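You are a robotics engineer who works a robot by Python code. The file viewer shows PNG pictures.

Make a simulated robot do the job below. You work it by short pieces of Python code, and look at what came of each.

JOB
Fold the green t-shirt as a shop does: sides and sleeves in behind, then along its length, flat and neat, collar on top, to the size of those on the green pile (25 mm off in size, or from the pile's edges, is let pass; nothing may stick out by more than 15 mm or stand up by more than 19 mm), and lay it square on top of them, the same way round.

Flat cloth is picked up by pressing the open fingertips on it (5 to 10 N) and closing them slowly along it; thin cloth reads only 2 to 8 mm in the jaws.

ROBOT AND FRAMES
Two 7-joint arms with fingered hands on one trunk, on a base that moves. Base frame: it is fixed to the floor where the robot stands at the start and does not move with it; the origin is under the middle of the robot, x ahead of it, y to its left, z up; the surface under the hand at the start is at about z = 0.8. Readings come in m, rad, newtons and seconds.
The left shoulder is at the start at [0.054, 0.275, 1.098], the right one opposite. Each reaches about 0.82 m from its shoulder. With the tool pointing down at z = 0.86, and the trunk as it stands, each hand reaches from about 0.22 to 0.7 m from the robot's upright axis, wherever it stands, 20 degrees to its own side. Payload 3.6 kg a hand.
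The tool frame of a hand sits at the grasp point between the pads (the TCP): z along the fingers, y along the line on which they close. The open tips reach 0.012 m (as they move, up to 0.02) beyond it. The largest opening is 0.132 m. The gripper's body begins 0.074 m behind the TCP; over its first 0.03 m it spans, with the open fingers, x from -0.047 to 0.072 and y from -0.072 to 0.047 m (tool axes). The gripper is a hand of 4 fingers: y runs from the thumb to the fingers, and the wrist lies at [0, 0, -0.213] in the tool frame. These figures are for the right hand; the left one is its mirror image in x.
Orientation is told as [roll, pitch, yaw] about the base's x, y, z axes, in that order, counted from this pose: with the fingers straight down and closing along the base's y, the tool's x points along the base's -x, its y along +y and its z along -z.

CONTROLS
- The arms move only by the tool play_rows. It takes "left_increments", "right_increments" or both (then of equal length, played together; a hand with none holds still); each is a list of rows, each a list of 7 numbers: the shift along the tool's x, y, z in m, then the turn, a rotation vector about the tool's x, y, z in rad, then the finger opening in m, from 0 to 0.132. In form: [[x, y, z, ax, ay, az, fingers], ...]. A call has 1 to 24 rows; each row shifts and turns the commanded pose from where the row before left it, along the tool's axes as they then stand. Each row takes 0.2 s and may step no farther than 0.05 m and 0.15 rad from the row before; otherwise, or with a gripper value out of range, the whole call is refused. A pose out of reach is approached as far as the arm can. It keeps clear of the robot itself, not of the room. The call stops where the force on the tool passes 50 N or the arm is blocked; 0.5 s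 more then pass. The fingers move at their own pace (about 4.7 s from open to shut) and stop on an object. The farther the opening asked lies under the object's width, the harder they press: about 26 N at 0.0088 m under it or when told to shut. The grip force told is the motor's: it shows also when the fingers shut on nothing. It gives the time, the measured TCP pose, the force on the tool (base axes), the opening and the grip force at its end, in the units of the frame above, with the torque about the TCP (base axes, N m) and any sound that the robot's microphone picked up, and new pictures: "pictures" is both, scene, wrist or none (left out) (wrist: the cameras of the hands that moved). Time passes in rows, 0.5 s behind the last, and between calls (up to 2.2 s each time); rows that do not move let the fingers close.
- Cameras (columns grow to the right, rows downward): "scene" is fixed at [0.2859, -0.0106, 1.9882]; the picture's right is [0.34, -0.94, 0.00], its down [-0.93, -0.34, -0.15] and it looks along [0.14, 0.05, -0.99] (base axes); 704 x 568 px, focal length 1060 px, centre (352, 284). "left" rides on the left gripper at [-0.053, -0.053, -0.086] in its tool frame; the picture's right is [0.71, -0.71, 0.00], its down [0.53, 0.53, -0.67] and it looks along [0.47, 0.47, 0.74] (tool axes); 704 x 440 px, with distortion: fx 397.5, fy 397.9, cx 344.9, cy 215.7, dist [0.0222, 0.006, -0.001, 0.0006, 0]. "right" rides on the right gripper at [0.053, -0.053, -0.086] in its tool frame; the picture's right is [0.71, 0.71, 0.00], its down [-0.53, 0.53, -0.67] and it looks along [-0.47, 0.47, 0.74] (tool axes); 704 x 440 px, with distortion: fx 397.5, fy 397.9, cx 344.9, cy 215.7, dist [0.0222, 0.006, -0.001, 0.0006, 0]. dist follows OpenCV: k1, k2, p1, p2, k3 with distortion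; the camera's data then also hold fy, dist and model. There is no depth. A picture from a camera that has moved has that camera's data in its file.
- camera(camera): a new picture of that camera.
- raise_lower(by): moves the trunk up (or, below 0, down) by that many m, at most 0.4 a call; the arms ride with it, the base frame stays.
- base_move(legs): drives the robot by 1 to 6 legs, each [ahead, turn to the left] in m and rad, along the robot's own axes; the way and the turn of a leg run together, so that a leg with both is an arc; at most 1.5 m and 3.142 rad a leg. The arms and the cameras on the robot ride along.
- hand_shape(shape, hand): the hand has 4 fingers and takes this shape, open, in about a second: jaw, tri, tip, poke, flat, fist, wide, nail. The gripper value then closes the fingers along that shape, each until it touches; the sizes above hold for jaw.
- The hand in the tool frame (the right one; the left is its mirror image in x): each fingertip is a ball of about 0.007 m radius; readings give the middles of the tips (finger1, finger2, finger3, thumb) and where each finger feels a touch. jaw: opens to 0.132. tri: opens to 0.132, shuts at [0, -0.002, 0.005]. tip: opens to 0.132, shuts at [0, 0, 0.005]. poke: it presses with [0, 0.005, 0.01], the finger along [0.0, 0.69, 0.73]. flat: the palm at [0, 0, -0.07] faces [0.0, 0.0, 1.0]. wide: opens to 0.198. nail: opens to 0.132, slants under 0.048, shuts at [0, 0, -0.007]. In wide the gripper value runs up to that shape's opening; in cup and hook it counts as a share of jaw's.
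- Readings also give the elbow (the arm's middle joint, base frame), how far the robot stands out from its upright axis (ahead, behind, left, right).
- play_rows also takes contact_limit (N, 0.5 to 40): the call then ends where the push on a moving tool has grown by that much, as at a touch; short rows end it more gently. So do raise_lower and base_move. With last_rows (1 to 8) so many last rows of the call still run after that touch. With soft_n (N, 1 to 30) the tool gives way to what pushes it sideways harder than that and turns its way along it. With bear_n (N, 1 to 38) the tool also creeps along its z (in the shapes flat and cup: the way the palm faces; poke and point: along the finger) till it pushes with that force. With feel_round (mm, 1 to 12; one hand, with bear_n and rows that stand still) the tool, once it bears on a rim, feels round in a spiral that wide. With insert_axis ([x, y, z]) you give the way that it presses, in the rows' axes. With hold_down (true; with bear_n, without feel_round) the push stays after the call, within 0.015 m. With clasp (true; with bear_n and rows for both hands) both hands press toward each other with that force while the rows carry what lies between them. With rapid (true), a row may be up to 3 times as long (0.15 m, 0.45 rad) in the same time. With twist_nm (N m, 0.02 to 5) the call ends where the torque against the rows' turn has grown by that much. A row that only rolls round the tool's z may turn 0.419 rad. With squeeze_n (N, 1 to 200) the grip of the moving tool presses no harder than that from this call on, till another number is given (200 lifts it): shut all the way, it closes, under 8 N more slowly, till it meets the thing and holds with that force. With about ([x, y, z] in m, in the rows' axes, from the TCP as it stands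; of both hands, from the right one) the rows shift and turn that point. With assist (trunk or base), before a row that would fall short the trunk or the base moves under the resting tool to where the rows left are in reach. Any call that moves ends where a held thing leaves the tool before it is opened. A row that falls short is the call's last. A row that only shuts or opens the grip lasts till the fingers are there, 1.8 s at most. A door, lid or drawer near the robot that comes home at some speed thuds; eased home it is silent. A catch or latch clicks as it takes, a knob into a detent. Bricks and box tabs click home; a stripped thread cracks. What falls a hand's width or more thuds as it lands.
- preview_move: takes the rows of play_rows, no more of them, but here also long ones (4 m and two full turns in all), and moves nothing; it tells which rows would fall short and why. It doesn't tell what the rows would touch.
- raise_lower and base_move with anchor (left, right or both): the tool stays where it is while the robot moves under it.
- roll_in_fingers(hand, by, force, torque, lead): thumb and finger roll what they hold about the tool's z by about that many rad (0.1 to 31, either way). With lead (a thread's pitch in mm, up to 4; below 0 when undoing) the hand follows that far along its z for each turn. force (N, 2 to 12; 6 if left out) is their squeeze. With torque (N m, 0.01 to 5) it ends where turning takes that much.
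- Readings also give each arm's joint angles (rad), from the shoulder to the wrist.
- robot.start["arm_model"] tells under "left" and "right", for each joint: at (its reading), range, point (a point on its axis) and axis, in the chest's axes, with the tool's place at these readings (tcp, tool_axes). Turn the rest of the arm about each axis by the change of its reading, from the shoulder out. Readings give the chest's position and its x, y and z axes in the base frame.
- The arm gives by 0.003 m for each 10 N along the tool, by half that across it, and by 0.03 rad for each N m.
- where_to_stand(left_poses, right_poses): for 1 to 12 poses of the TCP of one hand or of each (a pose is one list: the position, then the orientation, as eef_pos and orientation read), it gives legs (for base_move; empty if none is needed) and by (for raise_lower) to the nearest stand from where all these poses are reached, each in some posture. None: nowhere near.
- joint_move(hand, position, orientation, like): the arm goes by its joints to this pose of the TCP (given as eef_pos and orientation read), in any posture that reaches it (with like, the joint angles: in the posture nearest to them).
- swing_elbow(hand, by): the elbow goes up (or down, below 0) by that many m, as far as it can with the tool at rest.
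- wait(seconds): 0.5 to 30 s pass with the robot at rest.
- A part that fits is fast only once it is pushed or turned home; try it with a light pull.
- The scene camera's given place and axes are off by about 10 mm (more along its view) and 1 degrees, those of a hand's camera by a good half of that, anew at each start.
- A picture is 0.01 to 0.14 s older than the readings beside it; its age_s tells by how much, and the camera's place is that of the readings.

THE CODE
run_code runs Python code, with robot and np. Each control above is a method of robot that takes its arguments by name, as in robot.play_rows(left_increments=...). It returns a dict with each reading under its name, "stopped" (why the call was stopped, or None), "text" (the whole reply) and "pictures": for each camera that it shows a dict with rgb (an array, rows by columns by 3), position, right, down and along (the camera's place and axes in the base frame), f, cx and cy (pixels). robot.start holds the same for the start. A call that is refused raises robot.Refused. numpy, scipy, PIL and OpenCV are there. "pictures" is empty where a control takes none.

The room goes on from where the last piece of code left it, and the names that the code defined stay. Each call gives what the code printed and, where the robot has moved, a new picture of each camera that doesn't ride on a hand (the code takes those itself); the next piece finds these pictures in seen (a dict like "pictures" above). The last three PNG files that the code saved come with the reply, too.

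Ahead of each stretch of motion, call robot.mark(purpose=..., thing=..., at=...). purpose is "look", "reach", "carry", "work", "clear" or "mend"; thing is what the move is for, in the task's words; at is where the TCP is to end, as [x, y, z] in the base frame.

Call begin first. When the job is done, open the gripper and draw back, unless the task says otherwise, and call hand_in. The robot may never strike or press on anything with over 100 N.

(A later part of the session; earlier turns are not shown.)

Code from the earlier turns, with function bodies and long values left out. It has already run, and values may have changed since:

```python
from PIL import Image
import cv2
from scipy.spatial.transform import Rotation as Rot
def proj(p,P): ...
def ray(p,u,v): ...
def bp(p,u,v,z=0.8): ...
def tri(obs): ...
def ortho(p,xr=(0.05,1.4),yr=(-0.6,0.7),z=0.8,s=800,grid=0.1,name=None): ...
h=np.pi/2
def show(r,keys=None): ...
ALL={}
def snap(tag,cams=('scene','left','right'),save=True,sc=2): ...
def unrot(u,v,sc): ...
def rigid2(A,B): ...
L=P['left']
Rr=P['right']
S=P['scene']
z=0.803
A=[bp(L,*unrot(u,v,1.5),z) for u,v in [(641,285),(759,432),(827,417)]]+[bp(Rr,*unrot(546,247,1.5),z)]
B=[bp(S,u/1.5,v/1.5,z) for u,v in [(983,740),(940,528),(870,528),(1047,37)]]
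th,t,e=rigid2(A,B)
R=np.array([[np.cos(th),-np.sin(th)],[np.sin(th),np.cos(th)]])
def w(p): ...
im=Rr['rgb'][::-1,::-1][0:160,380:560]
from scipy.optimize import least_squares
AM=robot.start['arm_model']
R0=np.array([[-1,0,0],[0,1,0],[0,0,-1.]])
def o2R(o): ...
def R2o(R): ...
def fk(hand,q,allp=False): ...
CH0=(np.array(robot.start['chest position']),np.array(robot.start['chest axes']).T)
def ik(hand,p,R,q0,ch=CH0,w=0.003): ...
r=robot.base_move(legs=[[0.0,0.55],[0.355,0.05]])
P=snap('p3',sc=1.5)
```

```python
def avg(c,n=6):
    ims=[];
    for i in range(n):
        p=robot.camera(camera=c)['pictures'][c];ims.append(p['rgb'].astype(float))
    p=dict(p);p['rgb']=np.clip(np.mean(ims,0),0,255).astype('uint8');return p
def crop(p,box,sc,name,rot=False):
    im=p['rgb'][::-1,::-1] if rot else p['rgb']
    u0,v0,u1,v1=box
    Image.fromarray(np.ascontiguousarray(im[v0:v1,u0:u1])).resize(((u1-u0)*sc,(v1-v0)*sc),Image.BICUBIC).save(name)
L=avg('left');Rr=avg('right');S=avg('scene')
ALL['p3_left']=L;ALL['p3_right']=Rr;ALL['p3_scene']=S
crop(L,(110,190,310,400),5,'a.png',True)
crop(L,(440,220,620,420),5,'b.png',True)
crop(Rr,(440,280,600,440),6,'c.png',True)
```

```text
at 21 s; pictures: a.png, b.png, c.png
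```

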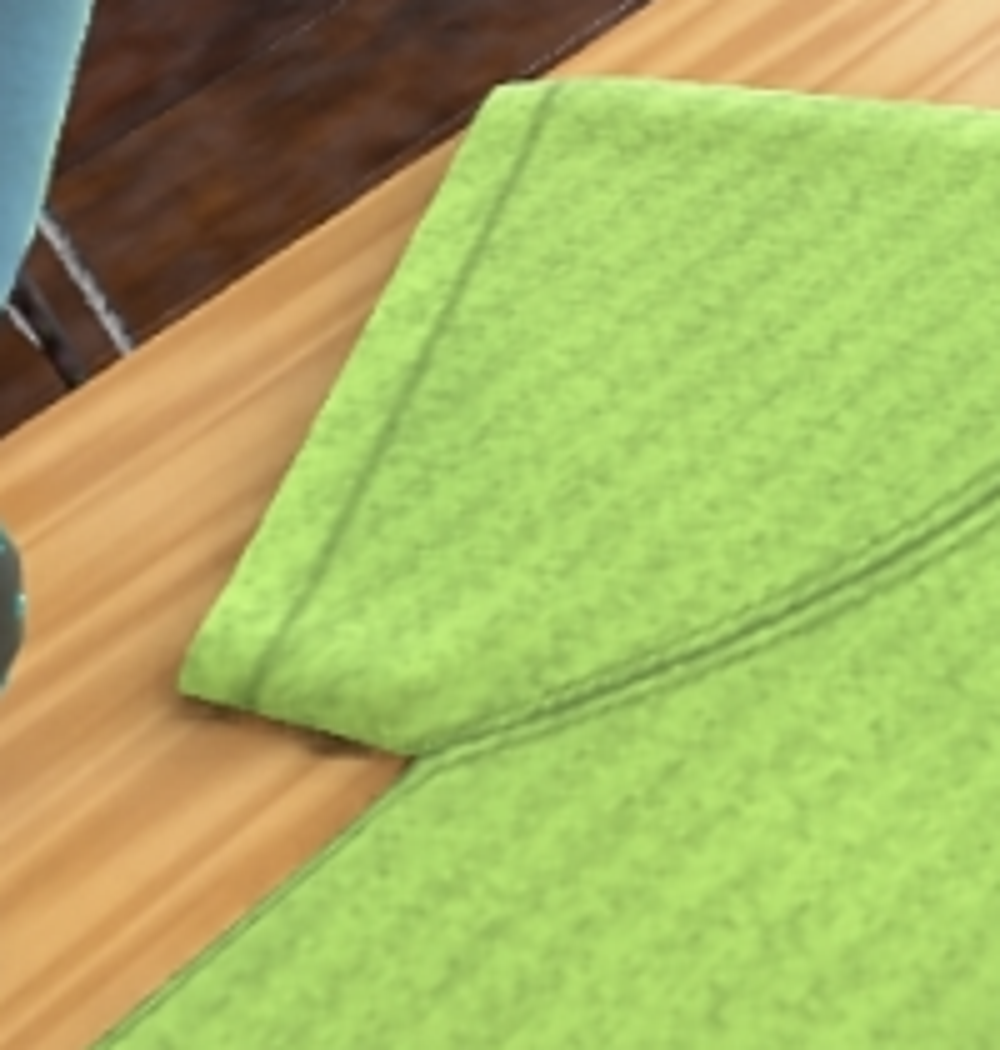

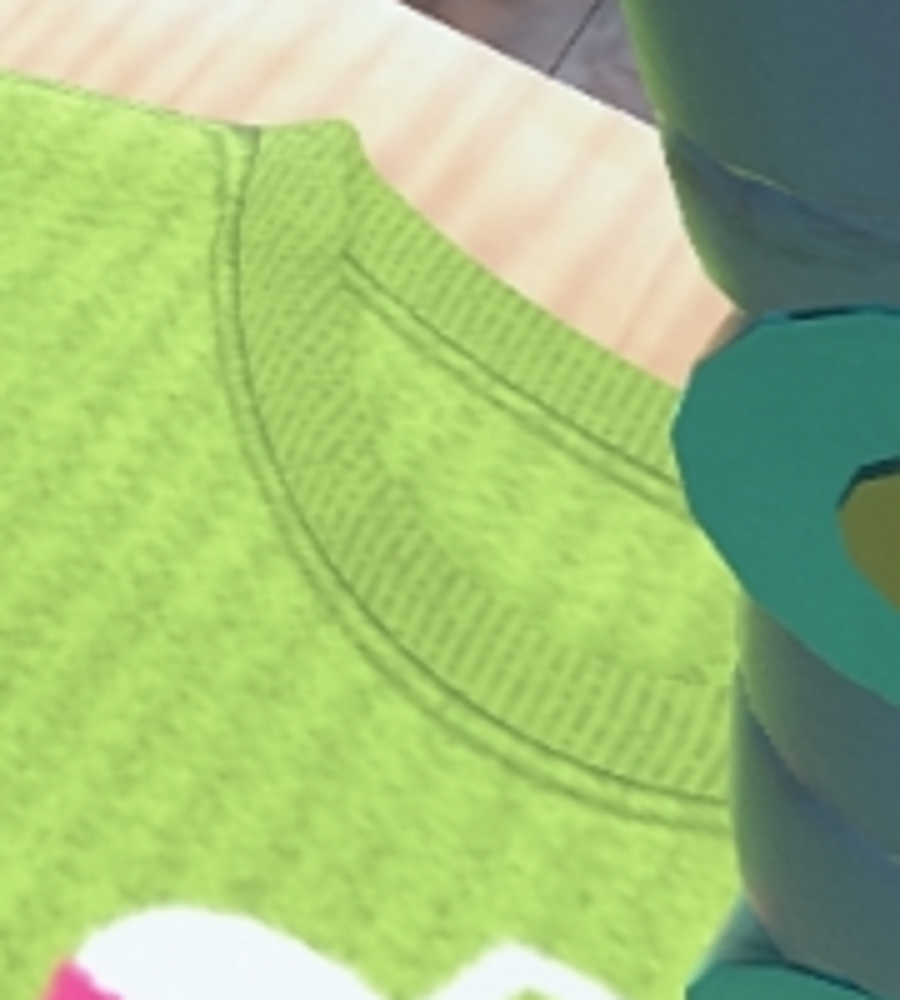

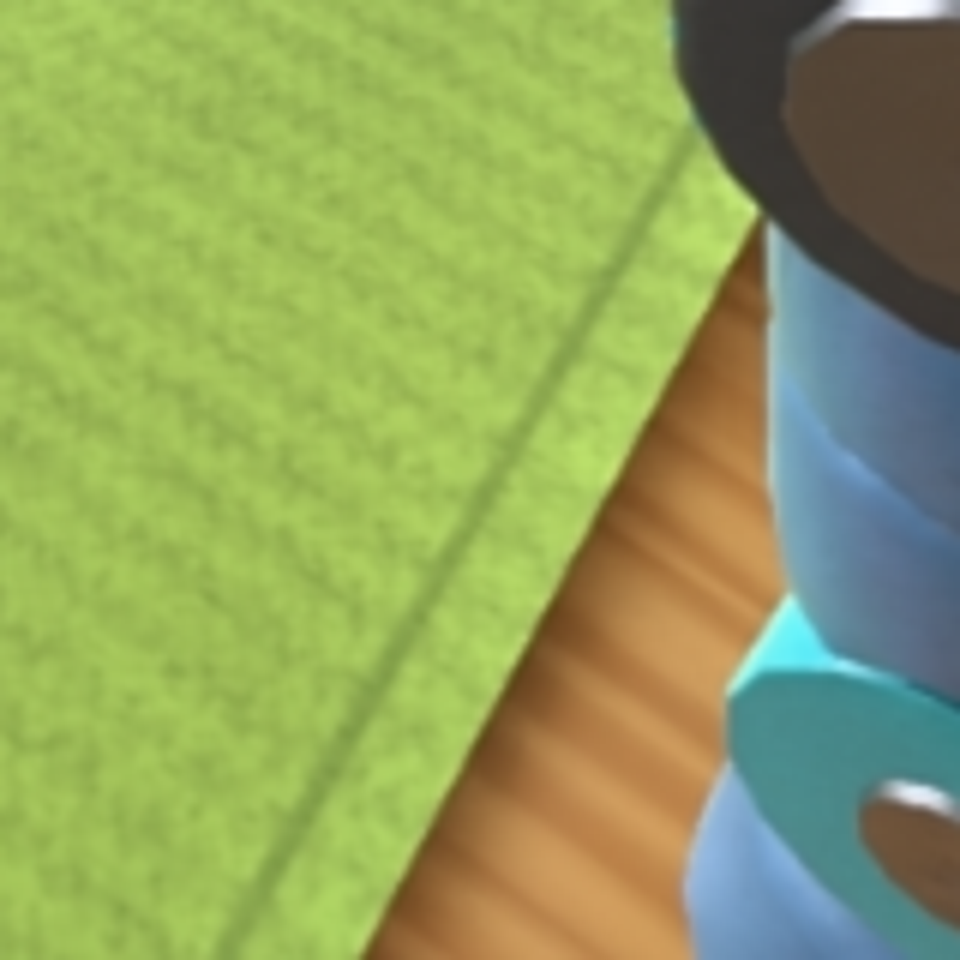

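```python
ALL['scene_clean']=ALL['p1_scene']
S0=ALL['p1_scene']
# named points: scene px (1.5x picture), then hand pictures (1.5x, rotated)
sp=dict(rtip=(983,740),rbot=(940,528),rarm=(870,528),rsh=(717,797),cupA=(593,409),cupB=(536,387),straw=(440,567),rhem=(1047,37),ltip=(45,367),lbot=(213,247),larm=(262,290),rneck=(545,793),rcol=(519,806),lcol=(323,727))
ob={'p3_left':dict(rtip=(313,311),rbot=(219,492),rarm=(287,513),rsh=(567,328),rneck=(737,368),straw=(857,642)),
    'p3_right':dict(cupA=(326,330),cupB=(367,300),straw=(285,228),ltip=(520,112),lbot=(558,179),larm=(524,190))}
for z in(0.79,0.8,0.81):
    A=[];B=[]
    for k,d in ob.items():
        for n,(u,v) in d.items():
            B.append(bp(ALL[k],*unrot(u,v,1.5),z));A.append(bp(S0,sp[n][0]/1.5,sp[n][1]/1.5,z))
    th,t,e=rigid2(A,B);print(z,th,t,np.abs(e).max(),np.abs(e).mean())
    if z==0.8: TH,TT=th,t;print(e)
```

```text
0.79 -0.0035891278702379374 [-0.01321763  0.01597257] 0.0118 0.0044625
0.8 -0.016664947141619636 [-0.00505776  0.01934646] 0.0087 0.0030291666666666666
[[-0.0051  0.0033]
 [-0.003  -0.0042]
 [-0.003  -0.0003]
 [ 0.0026  0.0009]
 [ 0.0087 -0.0031]
 [ 0.0054 -0.0057]
 [ 0.0011 -0.0005]
 [ 0.0026 -0.0012]
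 [-0.0028  0.0024]
 [-0.0024  0.0029]
 [-0.0011  0.0065]
 [-0.0029 -0.001 ]]
0.81 -0.030539777885531763 [0.00317248 0.0230122 ] 0.0128 0.004695833333333333
at 21 s; pictures: none, as the robot has not moved
```

```python
from scipy.spatial.transform import Slerp
from scipy.interpolate import CubicSpline, PchipInterpolator
LAST=r
def pose(hand,rr=None):
    rr=rr or LAST
    return np.array(rr[hand+'_eef_pos']),o2R(rr[hand+'_orientation'])
def rows_from(p0,Rm0,seq):
    rows=[];p=np.array(p0,float);R=Rm0
    for (p1,R1,g) in seq:
        d=R.T@(np.array(p1)-p);rv=Rot.from_matrix(R.T@R1).as_rotvec()
        rows.append([*map(float,d),*map(float,rv),float(g)]);p=np.array(p1,float);R=R1
    return rows
def ease(n,a=0.25):
    t=(np.arange(n)+0.5)/n
    v=np.minimum(1,np.minimum(t,1-t)/a+0.15) if a>0 else np.ones(n)
    s=np.cumsum(v);return s/s[-1]
def line(p0,Rm0,p1,R1,n,g,a=0.25):
    sl=Slerp([0,1],Rot.from_matrix([Rm0,R1]))
    return [(np.array(p0)+(np.array(p1)-np.array(p0))*s,sl(min(s,1)).as_matrix(),g) for s in ease(n,a)]
def chk(rows):
    a=np.array(rows);return len(rows),round(np.linalg.norm(a[:,:3],axis=1).max(),4),round(np.linalg.norm(a[:,3:6],axis=1).max(),3)
LOG=[]
def play(left=None,right=None,preview=False,quiet=False,**kw):
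    global LAST
    args={}
    if left is not None: args['left_increments']=rows_from(*pose('left'),left)
    if right is not None: args['right_increments']=rows_from(*pose('right'),right)
    if not quiet: print({k:chk(v) for k,v in args.items()})
    if preview:
        o=robot.preview_move(**args);print(o['text']);return o
    LAST=robot.play_rows(**args,**kw);LOG.append(LAST)
    st();return LAST
def st(rr=None):
    rr=rr or LAST
    print('t',rr['time'],'stopped',rr['stopped'])
    for hnd in('left','right'):
        print(hnd,rr[hnd+'_eef_pos'],rr[hnd+'_orientation'],'F',rr[hnd+'_wrist_force'],'w',rr[hnd+'_grip_width'],'gf',rr[hnd+'_grip_force'])
def chest(rr=None):
    rr=rr or LAST
    return np.array(rr['chest position']),np.array(rr['chest axes']).T
print(LAST['right_orientation'],LAST['left_orientation'])
q=np.array(LAST['right_joint angles'])
for p_,yaw in[([0.96,-0.17,1.10],0.75),([1.10,-0.185,1.095],0.75),([1.14,-0.185,1.095],0.9)]:
    q,e1,e2,el=ik('right',p_,o2R([0,0,yaw]),q,chest());print(q.round(2),e1,e2,el.round(2))
p0,Rm=pose('right')
seq=line(p0,Rm,[0.97,-0.17,1.10],o2R([0,0,0.78]),7,0.132)
seq+=line(seq[-1][0],seq[-1][1],[1.12,-0.185,1.095],o2R([0,0,0.85]),5,0.132)
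play(right=seq,preview=True)
```

```text
[-0.003, 0.009, 1.444] [-0.004, 0.0, 1.447]
[ 2.49  1.49 -2.04  1.86 -0.95  1.62  2.97] 8.562890787436867e-05 0.0006933400914891435 [ 1.1  -0.42  1.28]
[ 2.46  1.7  -2.1   1.65 -1.12  1.76  2.6 ] 2.011464790275334e-05 9.634811342253153e-05 [ 1.13 -0.46  1.24]
[ 2.42  1.71 -2.1   1.53 -1.16  1.78  2.31] 1.4763234020451613e-05 8.648909458874658e-05 [ 1.13 -0.47  1.24]
{'right_increments': (12, np.float64(0.0368), np.float64(0.113))}
every row is in reach
right fingertips at the last pose, as now bent (base frame): [[1.073, -0.24, 1.092], [1.066, -0.139, 1.092], [1.168, -0.132, 1.092], [1.175, -0.234, 1.092]]
at 21 s; pictures: scene
```

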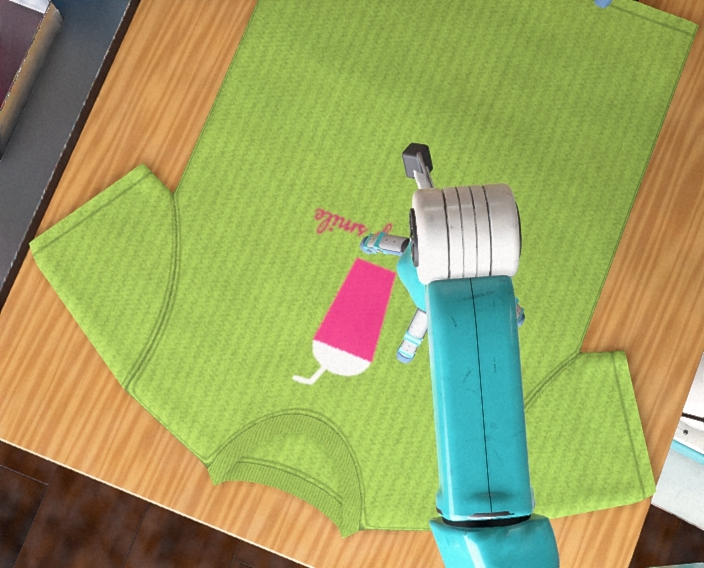

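```python
robot.mark(purpose='look',thing='green pile (its size, out of the scene camera\'s view)',at=[1.11,-0.185,1.095])
LAST=robot.hand_shape(shape='tip',hand='right');print(LAST['right_fingertips'],LAST['right_grip_width'])
p0,Rm=pose('right')
play(right=line(p0,Rm,[0.99,-0.17,1.10],o2R([0,0,0.78]),7,0.132))
ALL['k1_right']=avg('right');ALL['k1_state']=LAST
Image.fromarray(ALL['k1_right']['rgb'][::-1,::-1]).resize((1408,880),Image.LANCZOS).save('a.png')
```

```text
[[0.0938, 0.0003, -0.0067], [0.0, 0.0717, 0.005], [-0.0942, -0.0006, -0.0071], [0.0004, -0.0726, 0.0049]] 0.1321
{'right_increments': (7, np.float64(0.0364), np.float64(0.113))}
t 23.4 stopped None
left [0.4397, -0.0275, 1.0616] [-0.003, 0.0, 1.447] F [-0.1, 0.0, -0.1] w 0.1319 gf 0.0
right [0.9902, -0.1693, 1.1003] [0.002, -0.003, 0.787] F [-0.2, -0.2, 0.2] w 0.1317 gf 0.0
at 23 s; pictures: scene, a.png
```

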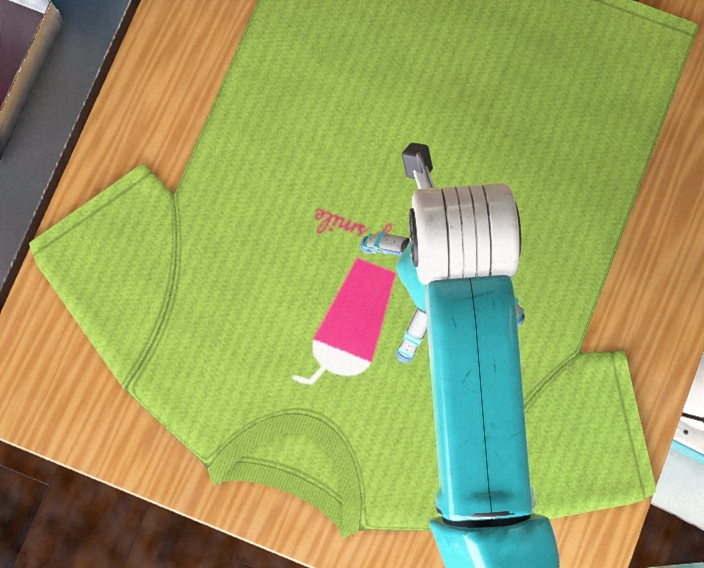

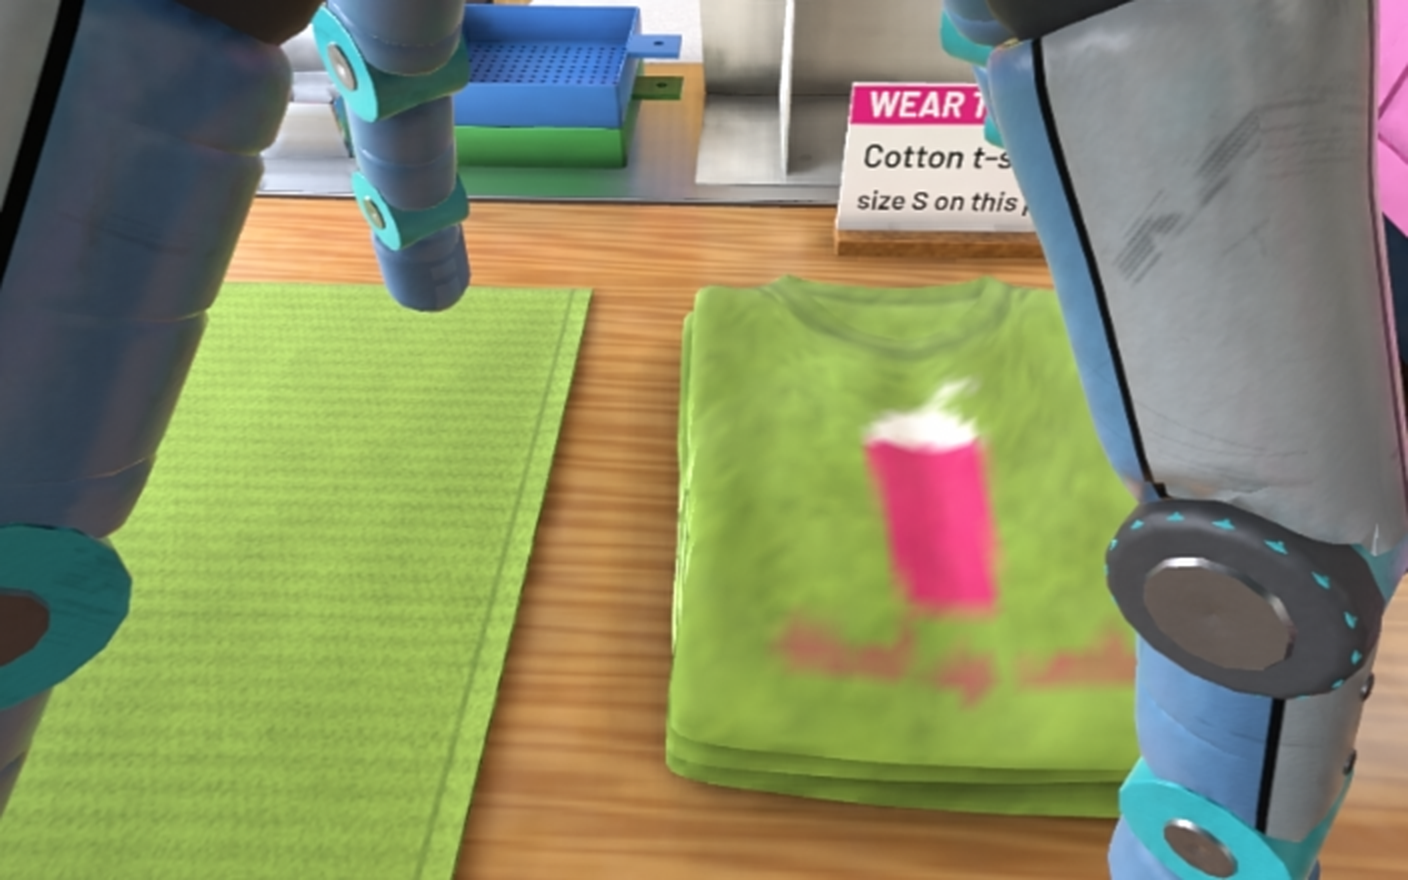

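```python
p0,Rm=pose('right')
play(right=line(p0,Rm,[1.105,-0.175,1.10],o2R([0,0,0.76]),4,0.132))
ALL['k2_right']=avg('right');ALL['k2_state']=LAST
Image.fromarray(ALL['k2_right']['rgb'][::-1,::-1]).resize((1408,880),Image.LANCZOS).save('a.png')
ortho(ALL['k2_right'],xr=(0.9,1.32),yr=(-0.17,0.27),z=0.85,s=2000,grid=0.05,name='b.png')
ortho(ALL['k1_right'],xr=(0.9,1.32),yr=(-0.17,0.27),z=0.85,s=2000,grid=0.05,name='c.png')
```

```text
{'right_increments': (4, np.float64(0.0348), np.float64(0.008))}
t 25.4 stopped None
left [0.4396, -0.0276, 1.0616] [-0.002, 0.0, 1.447] F [-0.1, -0.3, 0.3] w 0.1319 gf 0.2
right [1.1039, -0.1759, 1.1017] [-0.002, 0.005, 0.754] F [-0.2, 0.0, -0.3] w 0.1317 gf 0.1
at 25 s; pictures: scene, a.png, b.png, c.png
```

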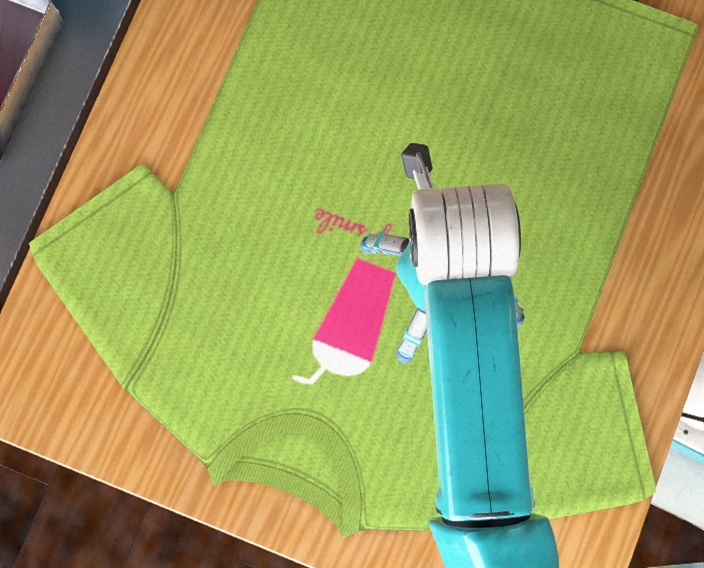

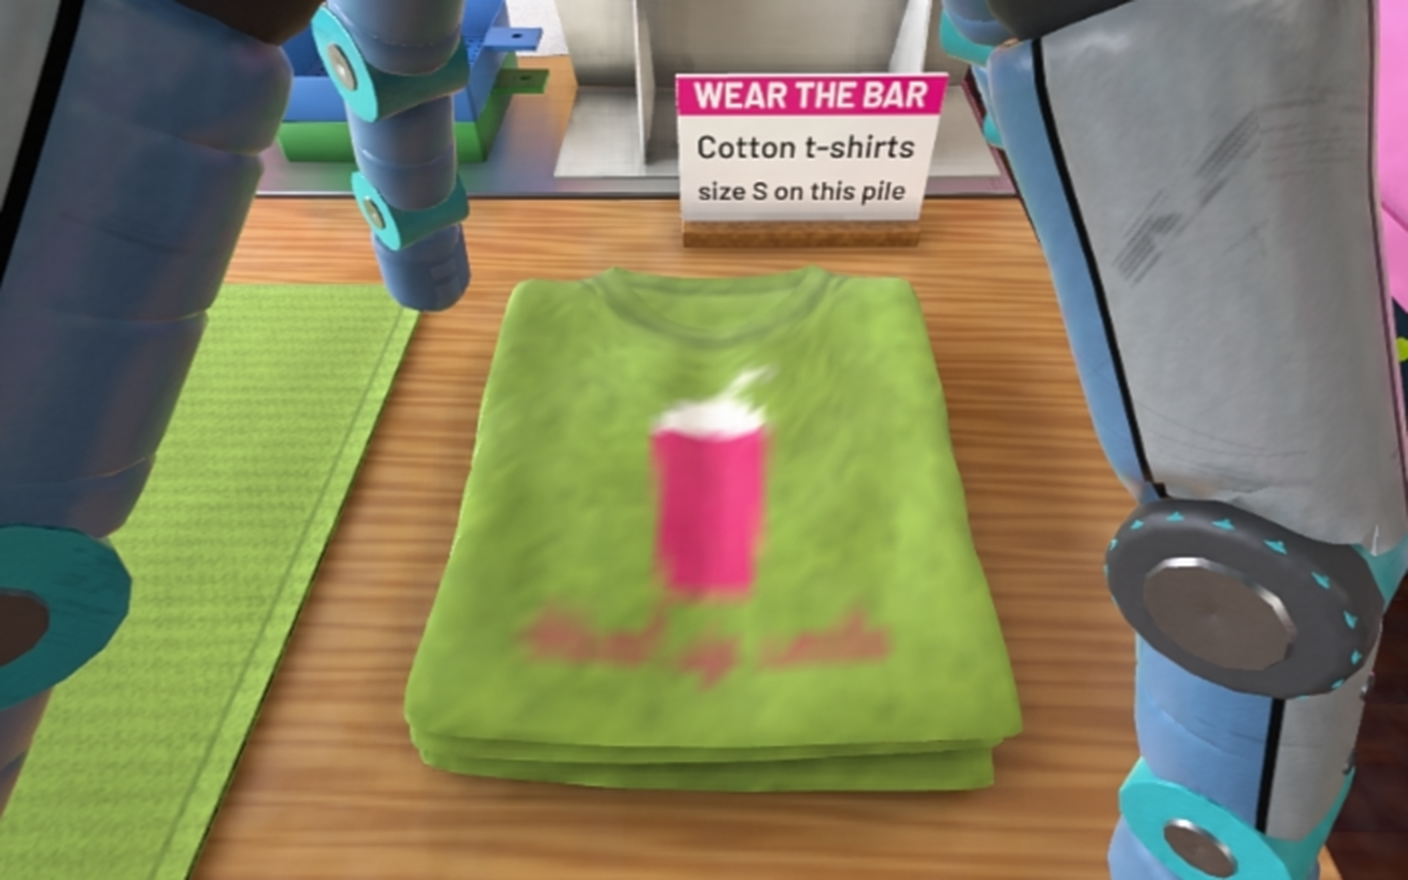

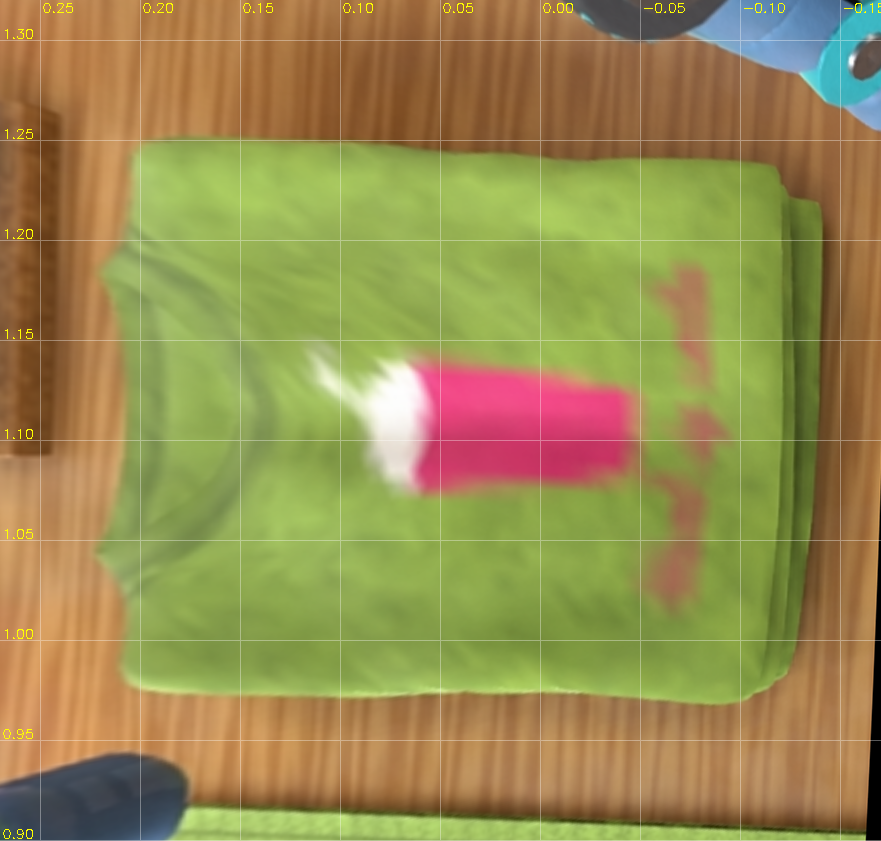

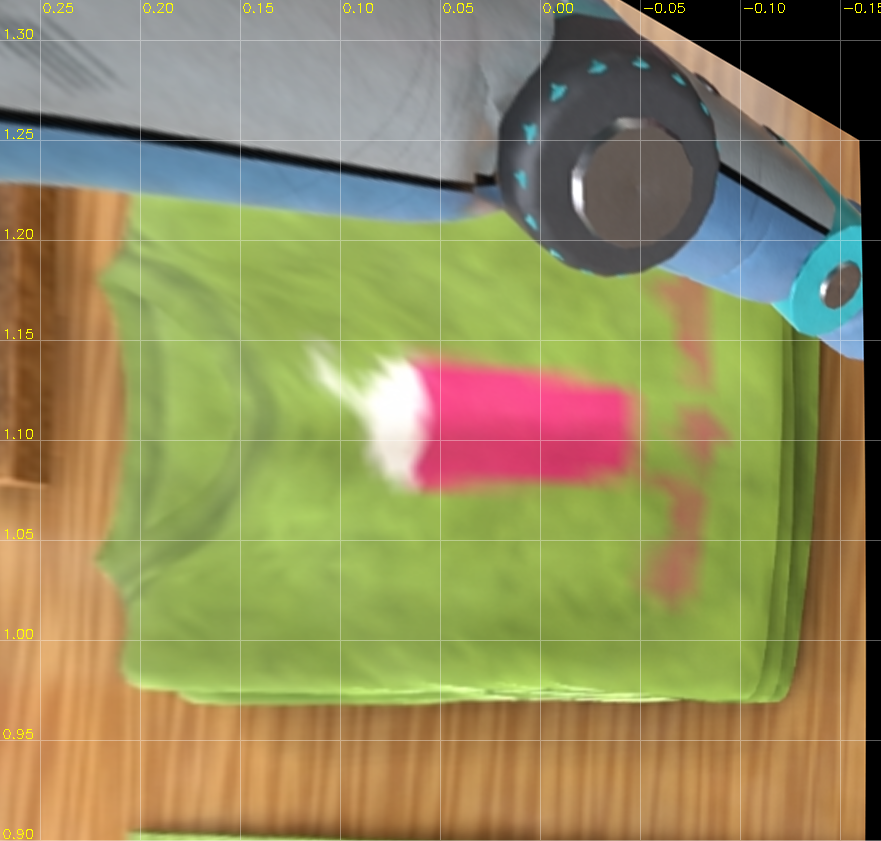

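```python
STAND={'p0':0,'p1':1,'p2':2}
def Rz(a): return Rot.from_rotvec([0,0,a]).as_matrix()
def corr_cam(p,dr,dt,T=None):
    # dr, dt in the camera's own axes; T=(th,tx,ty) stand transform into the work frame
    Rc=np.stack([p['right'],p['down'],p['along']],1)
    U,_,Vt=np.linalg.svd(Rc);Rc=U@Vt
    pos=p['position']+Rc@dt;Rc=Rc@Rot.from_rotvec(dr).as_matrix()
    if T is not None:
        pos=Rz(T[0])@pos+np.array([T[1],T[2],0]);Rc=Rz(T[0])@Rc
    q=dict(p);q.update(position=pos,right=Rc[:,0],down=Rc[:,1],along=Rc[:,2]);return q
def rays(p,uv):
    uv=np.asarray(uv,float).reshape(-1,2)
    if 'dist' in p:
        K=np.array([[p['f'],0,p['cx']],[0,p['fy'],p['cy']],[0,0,1.]])
        xy=cv2.undistortPoints(uv[:,None,:].copy(),K,np.array(p['dist'],float))[:,0]
    else: xy=(uv-[p['cx'],p['cy']])/p['f']
    return p['along']+xy[:,:1]*p['right']+xy[:,1:]*p['down']
def bps(p,uv,z):
    d=rays(p,uv);return p['position']+d*((z-p['position'][2])/d[:,2])[:,None]
# params: scene 6, left 6, right 6, T0,T1,T2 (9), zc
def cams(x):
    def get(k):
        p=ALL[k];c=k.split('_')[-1];s=k.split('_')[0]
        if c=='scene': return corr_cam(p,x[0:3],x[3:6],x[18:21])
        o=6 if c=='left' else 12
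        T=x[18+3*STAND[s]:21+3*STAND[s]] if s in STAND else None
        return corr_cam(p,x[o:o+3],x[o+3:o+6],T)
    return get
def s15(u,v): return ((u+0.5)/1.5-0.5,(v+0.5)/1.5-0.5)
def h2(u,v): return ((u+0.5)/2-0.5,(v+0.5)/2-0.5)
M=[]  # (key,uv,key2,uv2,weight)
ob.update({'p1_left':dict(rtip=(667,291),rbot=(685,182),rarm=(637,172),rsh=(432,254),cupA=(500,92),cupB=(478,78),straw=(362,119)),
 'p2_left':dict(rtip=(641,285),rbot=(759,432),rarm=(827,417)),'p2_right':dict(rhem=(546,247))})
for k,d in ob.items():
    for n,(u,v) in d.items(): M.append(('p1_scene',s15(*sp[n]),k,unrot(u,v,1.5)))
for k,d in {'p0_left':dict(ltip=(535,441),lbot=(420,187),larm=(517,148),lcol=(1178,316),straw=(1132,47)),'p0_right':dict(cupB=(958,309),cupA=(912,256))}.items():
    for n,(u,v) in d.items(): M.append(('p1_scene',s15(*sp[n]),k,h2(u,v)))
M.append(('p0_right',h2(703,706),'k1_right',unrot(593,289,2)))
M.append(('p0_right',h2(703,706),'p2_right',unrot(594,40,1.5)))
def mk(M):
    G={}
    for a,ua,b,ub in M: G.setdefault((a,b),[[],[]]);G[(a,b)][0].append(ua);G[(a,b)][1].append(ub)
    return {k:(np.array(v[0]),np.array(v[1])) for k,v in G.items()}
def tipW(state,hand,i):
    p,R=pose(hand,state);return p+R@np.array(state[hand+'_fingertips'][i])
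TIPS=[] # (scene key, world point fn, uv)
def res(x,G,sig=0.003):
    get=cams(x);out=[]
    for (a,b),(ua,ub) in G.items():
        wgt=1/sig/max(1,np.sqrt(len(ua)/12))
        out.append(((bps(get(a),ua,x[27])-bps(get(b),ub,x[27]))[:,:2]*wgt).ravel())
    for k,Pw,uv,s in TIPS:
        if s is not None: Pw=Rz(x[18+3*s])@Pw+[x[19+3*s],x[20+3*s],0]
        out.append((proj(get(k),Pw)-uv)/3.0)
    out+= [x[0:3]/0.015,x[3:6]/np.array([0.01,0.01,0.02]),x[6:9]/0.008,x[9:12]/0.005,x[12:15]/0.008,x[15:18]/0.005,x[18:27]/0.3,[(x[27]-0.803)/0.01]]
    return np.concatenate(out)
x0=np.zeros(28);x0[27]=0.803;x0[18:21]=[TH,*TT]
G=mk(M)
sol=least_squares(res,x0,args=(G,),loss='soft_l1');X=sol.x
print(X.round(4),np.sqrt(np.mean(sol.fun**2)))
get=cams(X)
# show where the fingertips fall in the scene and hand pictures
def mark(p,pts,name,sc=3,box=None):
    im=cv2.resize(p['rgb'],None,fx=sc,fy=sc,interpolation=cv2.INTER_CUBIC)
    for P_ in pts:
        u,v=proj(p,P_);d=(P_-p['position'])@p['along'];rad=p['f']*0.007/d
        cv2.circle(im,(int((u+0.5)*sc),int((v+0.5)*sc)),int(rad*sc),(255,0,0),1)
    if box: im=im[box[1]*sc:box[3]*sc,box[0]*sc:box[2]*sc]
    Image.fromarray(im).save(name)
mark(get('p3_scene'),[tipW(ALL['k1_state'],'left',i) for i in range(4)],'a.png',5,(340,200,560,400))
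mark(get('k1_right'),[tipW(ALL['k1_state'],'right',i) for i in range(4)],'b.png',2)
mark(get('p3_left'),[tipW(ALL['k1_state'],'left',i) for i in range(4)],'c.png',2)
```

```text
[-2.000e-04 -7.300e-03  3.900e-03 -5.600e-03  1.700e-03  3.600e-03
 -1.900e-03  3.800e-03  8.800e-03  4.000e-04 -1.700e-03  3.400e-03
 -6.000e-03 -4.000e-04 -1.500e-03 -4.000e-04  2.900e-03 -8.000e-04
 -8.700e-03  5.400e-03  4.400e-03  4.910e-02  1.660e-02  2.350e-02
  5.980e-02 -5.530e-02 -2.520e-02  8.083e-01] 0.5371007166302157
at 25 s; pictures: a.png, b.png, c.png
```

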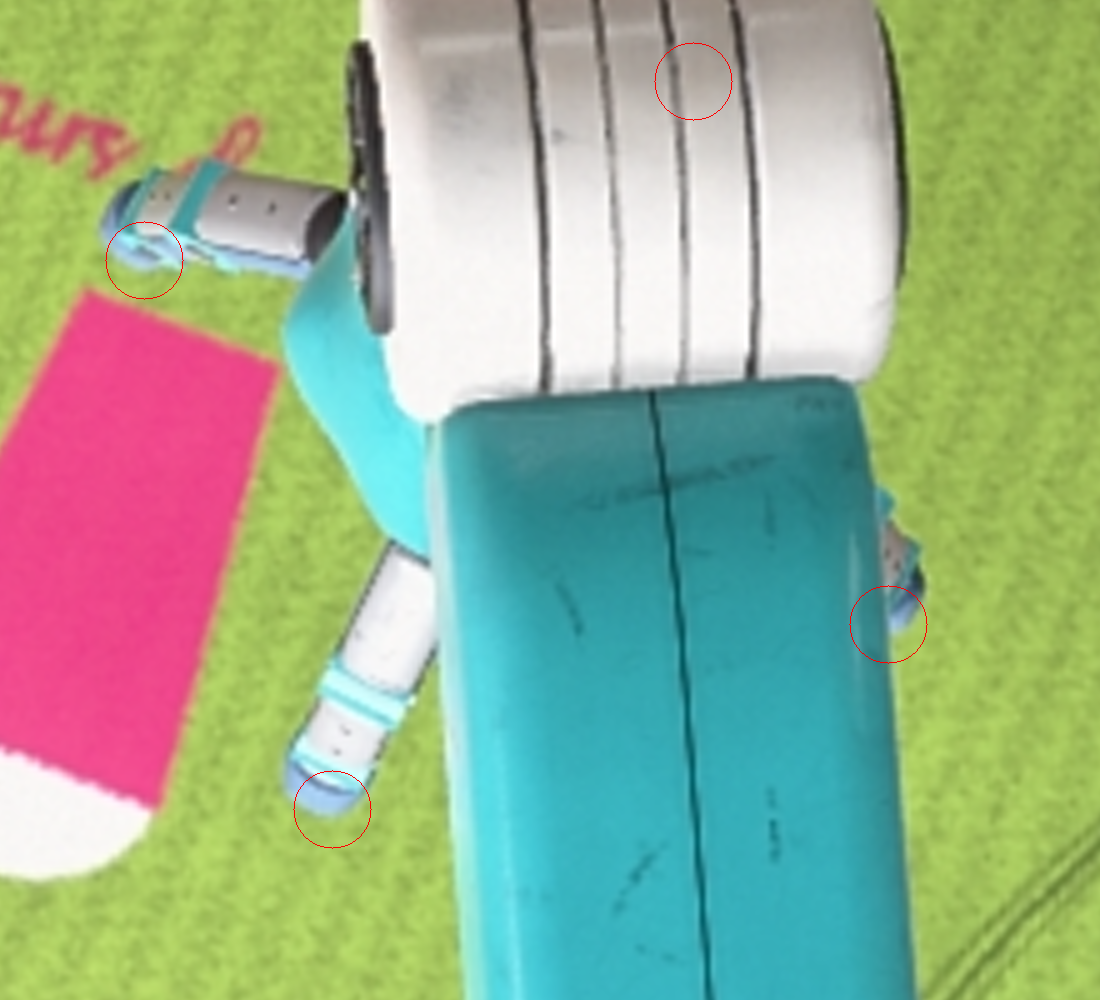

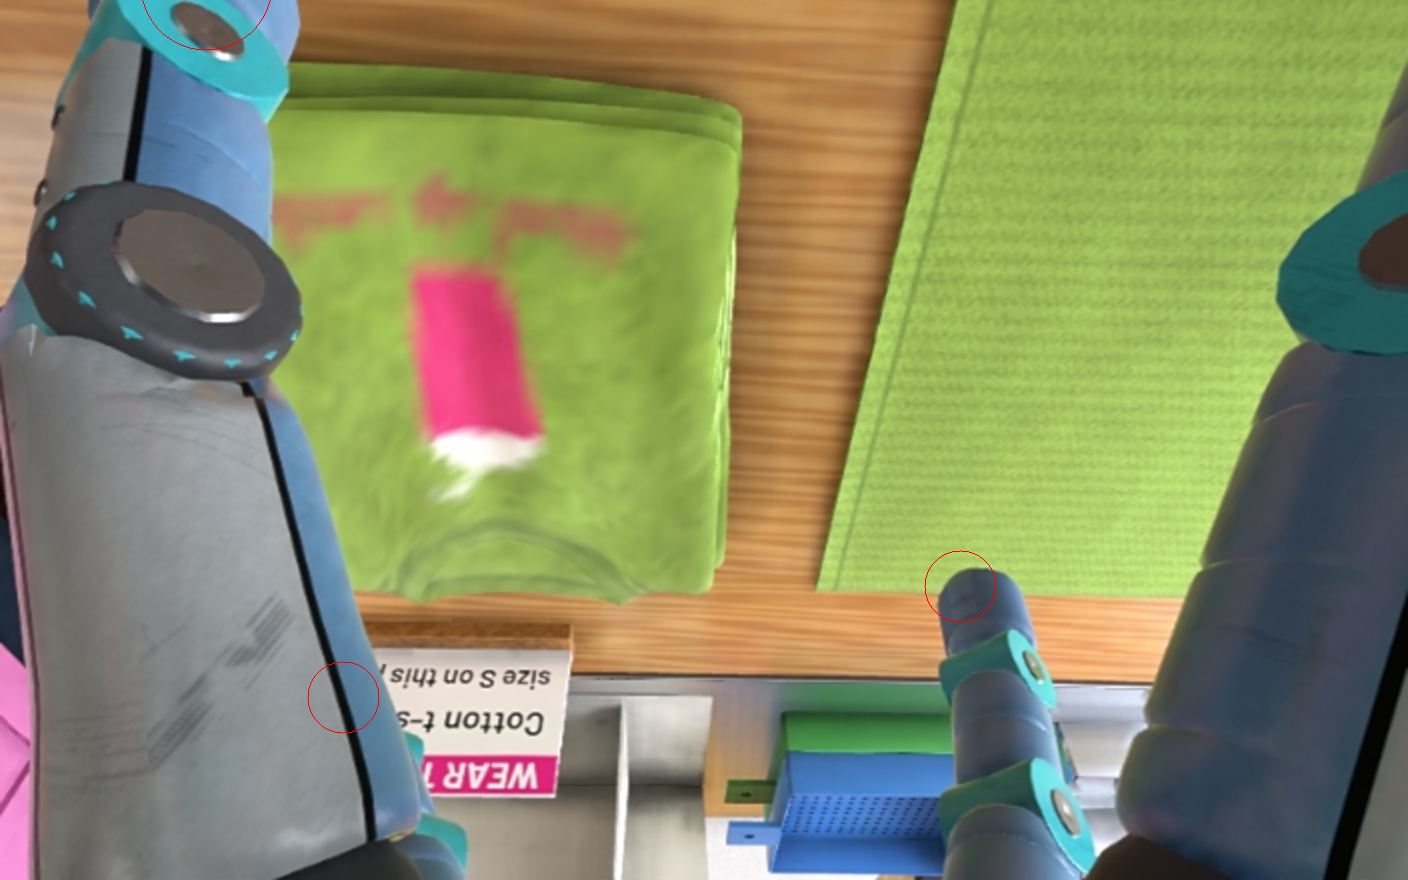

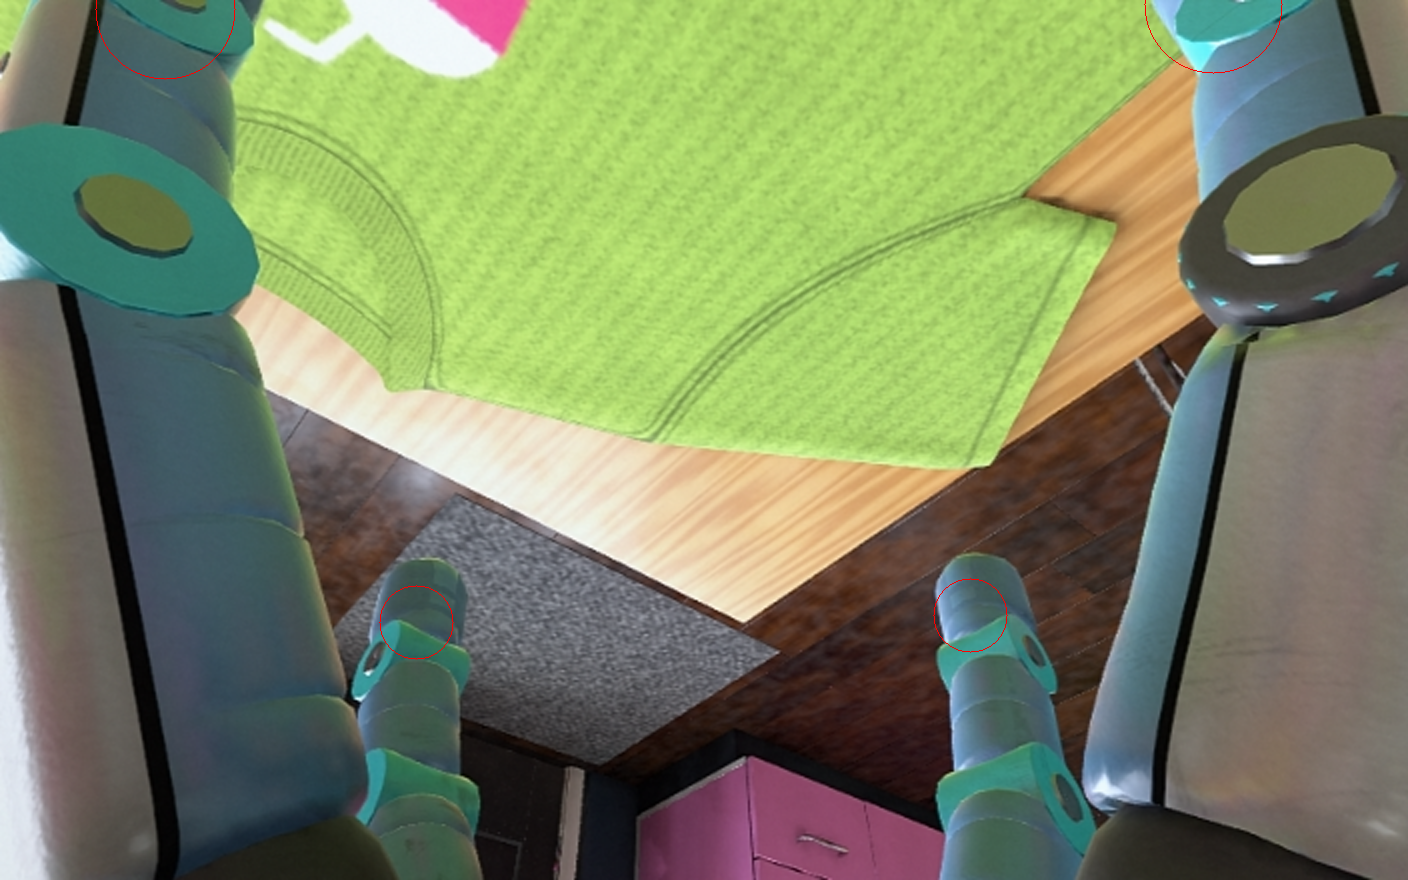

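```python
st0=robot.start;stk=ALL['k1_state']
TIPS=[('p0_right',tipW(st0,'right',1),np.array(h2(981,609)),0),('p0_right',tipW(st0,'right',2),np.array(h2(434,610)),0),
      ('p0_left',tipW(st0,'left',1),np.array(h2(418,600)),0),('p0_left',tipW(st0,'left',2),np.array(h2(981,596)),0)]
def c5(u,v): return np.array([340+(u+0.5)/5-0.5,200+(v+0.5)/5-0.5])
pr=proj(get('p3_scene'),np.array([tipW(stk,'left',i) for i in range(4)]));print(pr.round(1))
for uv in (c5(141,228),c5(324,774),c5(884,590)):
    i=np.argmin(np.linalg.norm(pr-uv,axis=1));TIPS.append(('p3_scene',tipW(stk,'left',i),uv,None))
for hnd,uvs in(('left',[(393,488),(603,392)]),('right',[(1047,565),(1157,787)])):
    pts=np.array([tipW(st0,hnd,i) for i in range(4)]);pr=proj(get('p0_scene'),pts@Rz(X[18]).T+[X[19],X[20],0])
    for uv in uvs:
        uv=np.array(h2(*uv));i=np.argmin(np.linalg.norm(pr-uv,axis=1));print(hnd,pr[i]-uv);TIPS.append(('p0_scene',pts[i],uv,0))
sol=least_squares(res,X,args=(G,),loss='soft_l1');X=sol.x;get=cams(X)
def hp(im):
    g=im.astype(np.float32).mean(2);return cv2.GaussianBlur(g,(0,0),1.5)-cv2.GaussianBlur(g,(0,0),6)
def dense(a,b,xr,yr,z,s=1000,half=25,sr=7,step=35,thr=0.55):
    A=get(a);B=get(b);ia=hp(ortho(A,xr,yr,z,s,0));ib=hp(ortho(B,xr,yr,z,s,0));out=[]
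    oa=ortho(A,xr,yr,z,s,0).astype(int)
    for r_ in range(half+sr,ia.shape[0]-half-sr,step):
        for c_ in range(half+sr,ia.shape[1]-half-sr,step):
            t_=ia[r_-half:r_+half+1,c_-half:c_+half+1]
            pa=oa[r_-half:r_+half+1,c_-half:c_+half+1]
            if t_.std()<0.5 or pa.sum(2).min()<30 or (pa[...,0]>pa[...,1]+20).mean()>0.5: continue
            m=cv2.matchTemplate(ib[r_-half-sr:r_+half+sr+1,c_-half-sr:c_+half+sr+1],t_,cv2.TM_CCOEFF_NORMED)
            i,j=np.unravel_index(m.argmax(),m.shape)
            if m[i,j]<thr or i in(0,2*sr) or j in(0,2*sr): continue
            di=(m[i-1,j]-m[i+1,j])/(2*(m[i-1,j]-2*m[i,j]+m[i+1,j]));dj=(m[i,j-1]-m[i,j+1])/(2*(m[i,j-1]-2*m[i,j]+m[i,j+1]))
            Pa=np.array([xr[1]-r_/s,yr[1]-c_/s,z]);Pb=Pa-np.array([i-sr+di,j-sr+dj,0])/s
            out.append((a,proj(A,Pa),b,proj(B,Pb),Pa,Pb-Pa))
    return out
for it in range(3):
    D=[]
    for a,b in[('p1_scene',k) for k in('p0_left','p0_right','p1_left','p3_left','p3_right','k1_right','k2_right','p2_right')]+[('k1_right','k2_right'),('p3_right','k1_right')]:
        d=dense(a,b,(0.2,0.89),(-0.22,0.28),X[27])
        if d:
            dd=np.array([e[5][:2] for e in d]);print(it,a,b,len(d),np.median(dd,0).round(4),dd.std(0).round(4)) if it!=1 else None
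        D+=[e[:4] for e in d]
    Gd=mk(D);G2=dict(Gd)
    for k,v in G.items():
        if k not in Gd: G2[k]=v
    sol=least_squares(res,X,args=(G2,0.001),loss='soft_l1');X=sol.x;get=cams(X)
print(X.round(4))
for k,Pw,uv,s in TIPS:
    if s is not None: Pw=Rz(X[18+3*s])@Pw+[X[19+3*s],X[20+3*s],0]
    print(k,(proj(get(k),Pw)-uv).round(1))
```

```text
[[368.4 251.7]
 [405.9 361.5]
 [517.2 324.4]
 [478.2 215.9]]
left [-3.0151346  0.9387228]
left [-2.82140058  1.46765702]
right [4.77520808 1.81144337]
right [4.12085189 0.5633297 ]
0 p1_scene p0_left 20 [-0.0023 -0.0006] [0.0014 0.0002]
0 p1_scene p0_right 125 [-0.     -0.0014] [0.0015 0.0005]
0 p1_scene p1_left 138 [0.0027 0.0008] [0.0012 0.0008]
0 p1_scene p3_left 36 [-0.0011 -0.0013] [0.0005 0.0003]
0 p1_scene p3_right 117 [-0.0019  0.0007] [0.0007 0.0008]
0 p1_scene k1_right 31 [0.0017 0.0014] [0.0007 0.0009]
0 p1_scene k2_right 1 [0.0021 0.003 ] [0. 0.]
0 p1_scene p2_right 50 [0.0004 0.0035] [0.0003 0.0014]
0 k1_right k2_right 26 [-0.0005  0.0005] [0.0011 0.0009]
0 p3_right k1_right 45 [0.0041 0.0008] [0.0003 0.0006]
2 p1_scene p0_left 20 [-0.0004  0.0001] [0.0007 0.0002]
2 p1_scene p0_right 125 [ 0.0001 -0.0002] [0.0004 0.0003]
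2 p1_scene p1_left 139 [-0.  0.] [0.0004 0.0002]
2 p1_scene p3_left 35 [0.0001 0.0004] [0.0004 0.0002]
2 p1_scene p3_right 116 [-0.0001 -0.0004] [0.0002 0.0004]
2 p1_scene k1_right 31 [0.0002 0.    ] [0.0003 0.0007]
2 p1_scene k2_right 1 [-0.0009  0.0009] [0. 0.]
2 p1_scene p2_right 64 [0.0001 0.    ] [0.0008 0.0002]
2 k1_right k2_right 28 [-0.001   0.0003] [0.0012 0.0006]
2 p3_right k1_right 46 [ 0.0002 -0.    ] [0.0004 0.0004]
[-3.600e-03 -9.600e-03  3.600e-03 -3.900e-03  1.900e-03 -9.600e-03
  9.000e-04  7.100e-03  7.200e-03 -1.600e-03  1.600e-03  5.100e-03
 -6.800e-03  5.300e-03 -1.100e-03 -1.400e-03 -1.800e-03 -1.800e-03
 -4.700e-03  3.800e-03  4.000e-04  5.770e-02  1.500e-03  6.100e-03
  6.670e-02 -5.270e-02 -3.790e-02  8.027e-01]
p0_right [-11.4  -1.3]
p0_right [-1.  -3.6]
p0_left [-2.1  2.1]
p0_left [-1.3  1.7]
p3_scene [-0.6  0.5]
p3_scene [-0.7 -0.3]
p3_scene [-2.8  0.5]
p0_scene [-0.1 -2.3]
p0_scene [-1.4 -1.1]
p0_scene [ 2.8 -1.9]
p0_scene [ 1.2 -4.8]
at 25 s; pictures: none, as the robot has not moved
```

```python
def green(im):
    f=im.astype(float);return (f[...,1]>f[...,0]*1.05)&(f[...,1]>f[...,2]*1.35)&(f[...,1]>50)
zc=0.803;xr=(0.15,1.3);yr=(-0.4,0.46);s=1200
a=ortho(get('p1_scene'),xr,yr,zc,s,0);b=ortho(get('k1_right'),xr,yr,zc,s,0);c=ortho(get('p3_right'),xr,yr,zc,s,0)
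def edge_y(im,x,side):
    m=green(im);r_=int((xr[1]-x)*s);row=m[r_-2:r_+3].mean(0)>0.5;idx=np.where(row)[0]
    return yr[1]-(idx.min()-0.5)/s if side>0 else yr[1]-(idx.max()+0.5)/s
def edge_x(im,y,side,lo,hi):
    m=green(im);c_=int((yr[1]-y)*s);col=m[:,c_-2:c_+3].mean(1)>0.5
    xs=xr[1]-np.arange(len(col))/s;idx=np.where(col&(xs>lo)&(xs<hi))[0]
    return xs[idx.min()]+0.5/s if side>0 else xs[idx.max()]-0.5/s
for x in(0.52,0.6,0.7,0.8,0.87): print('scene',x,round(edge_y(a,x,1),4),round(edge_y(a,x,-1),4))
for x in(0.75,0.8,0.87): print('k1',x,round(edge_y(b,x,1),4))
for y in(-0.2,-0.15,-0.1,0,0.1,0.2): print('hem',y,round(edge_x(a,y,1,0.7,0.93),4),round(edge_x(b,y,1,0.7,0.93),4))
for y in(-0.16,-0.12,-0.095,-0.07,-0.03,0.04,0.12,0.16,0.18,0.2): print('shoulder',y,round(edge_x(a,y,-1,0.16,0.5),4))
for n in sp: print(n,bp(get('p1_scene'),*s15(*sp[n]),zc).round(4))
mos=a.copy();m=a.sum(2)<10;mos[m]=b[m]
Image.fromarray(mos).save('a.png')
ortho(get('k2_right'),xr=(0.9,1.32),yr=(-0.17,0.27),z=0.85,s=2000,grid=0.05,name='b.png')
K1=get('k1_right');K2=get('k2_right')
for n,u1,u2 in[('colL',(788,276),(616,267)),('colR',(986,277),(815,267)),('cupBL',(908,608),(668,593)),('cupTL',(865,440),(651,434)),('cupTR',(985,440),(770,428))]:
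    print(n,tri([(K1,*unrot(*u1,2)),(K2,*unrot(*u2,2))]))
```

```text
scene 0.52 0.2888 -0.2062
scene 0.6 0.2854 -0.2087
scene 0.7 0.2821 -0.2121
scene 0.8 0.0813 -0.2154
scene 0.87 -0.1163 -0.2179
k1 0.75 0.4604
k1 0.8 0.4604
k1 0.87 0.4604
Traceback (most recent call last):
  File "code19", line 15, in <module>
    for y in(-0.2,-0.15,-0.1,0,0.1,0.2): print('hem',y,round(edge_x(a,y,1,0.7,0.93),4),round(edge_x(b,y,1,0.7,0.93),4))
                                                                                             ~~~~~~^^^^^^^^^^^^^^^^
  File "code19", line 12, in edge_x
    return xs[idx.min()]+0.5/s if side>0 else xs[idx.max()]-0.5/s
              ~~~~~~~^^
ValueError: zero-size array to reduction operation minimum which has no identity
at 25 s; pictures: none, as the robot has not moved
```

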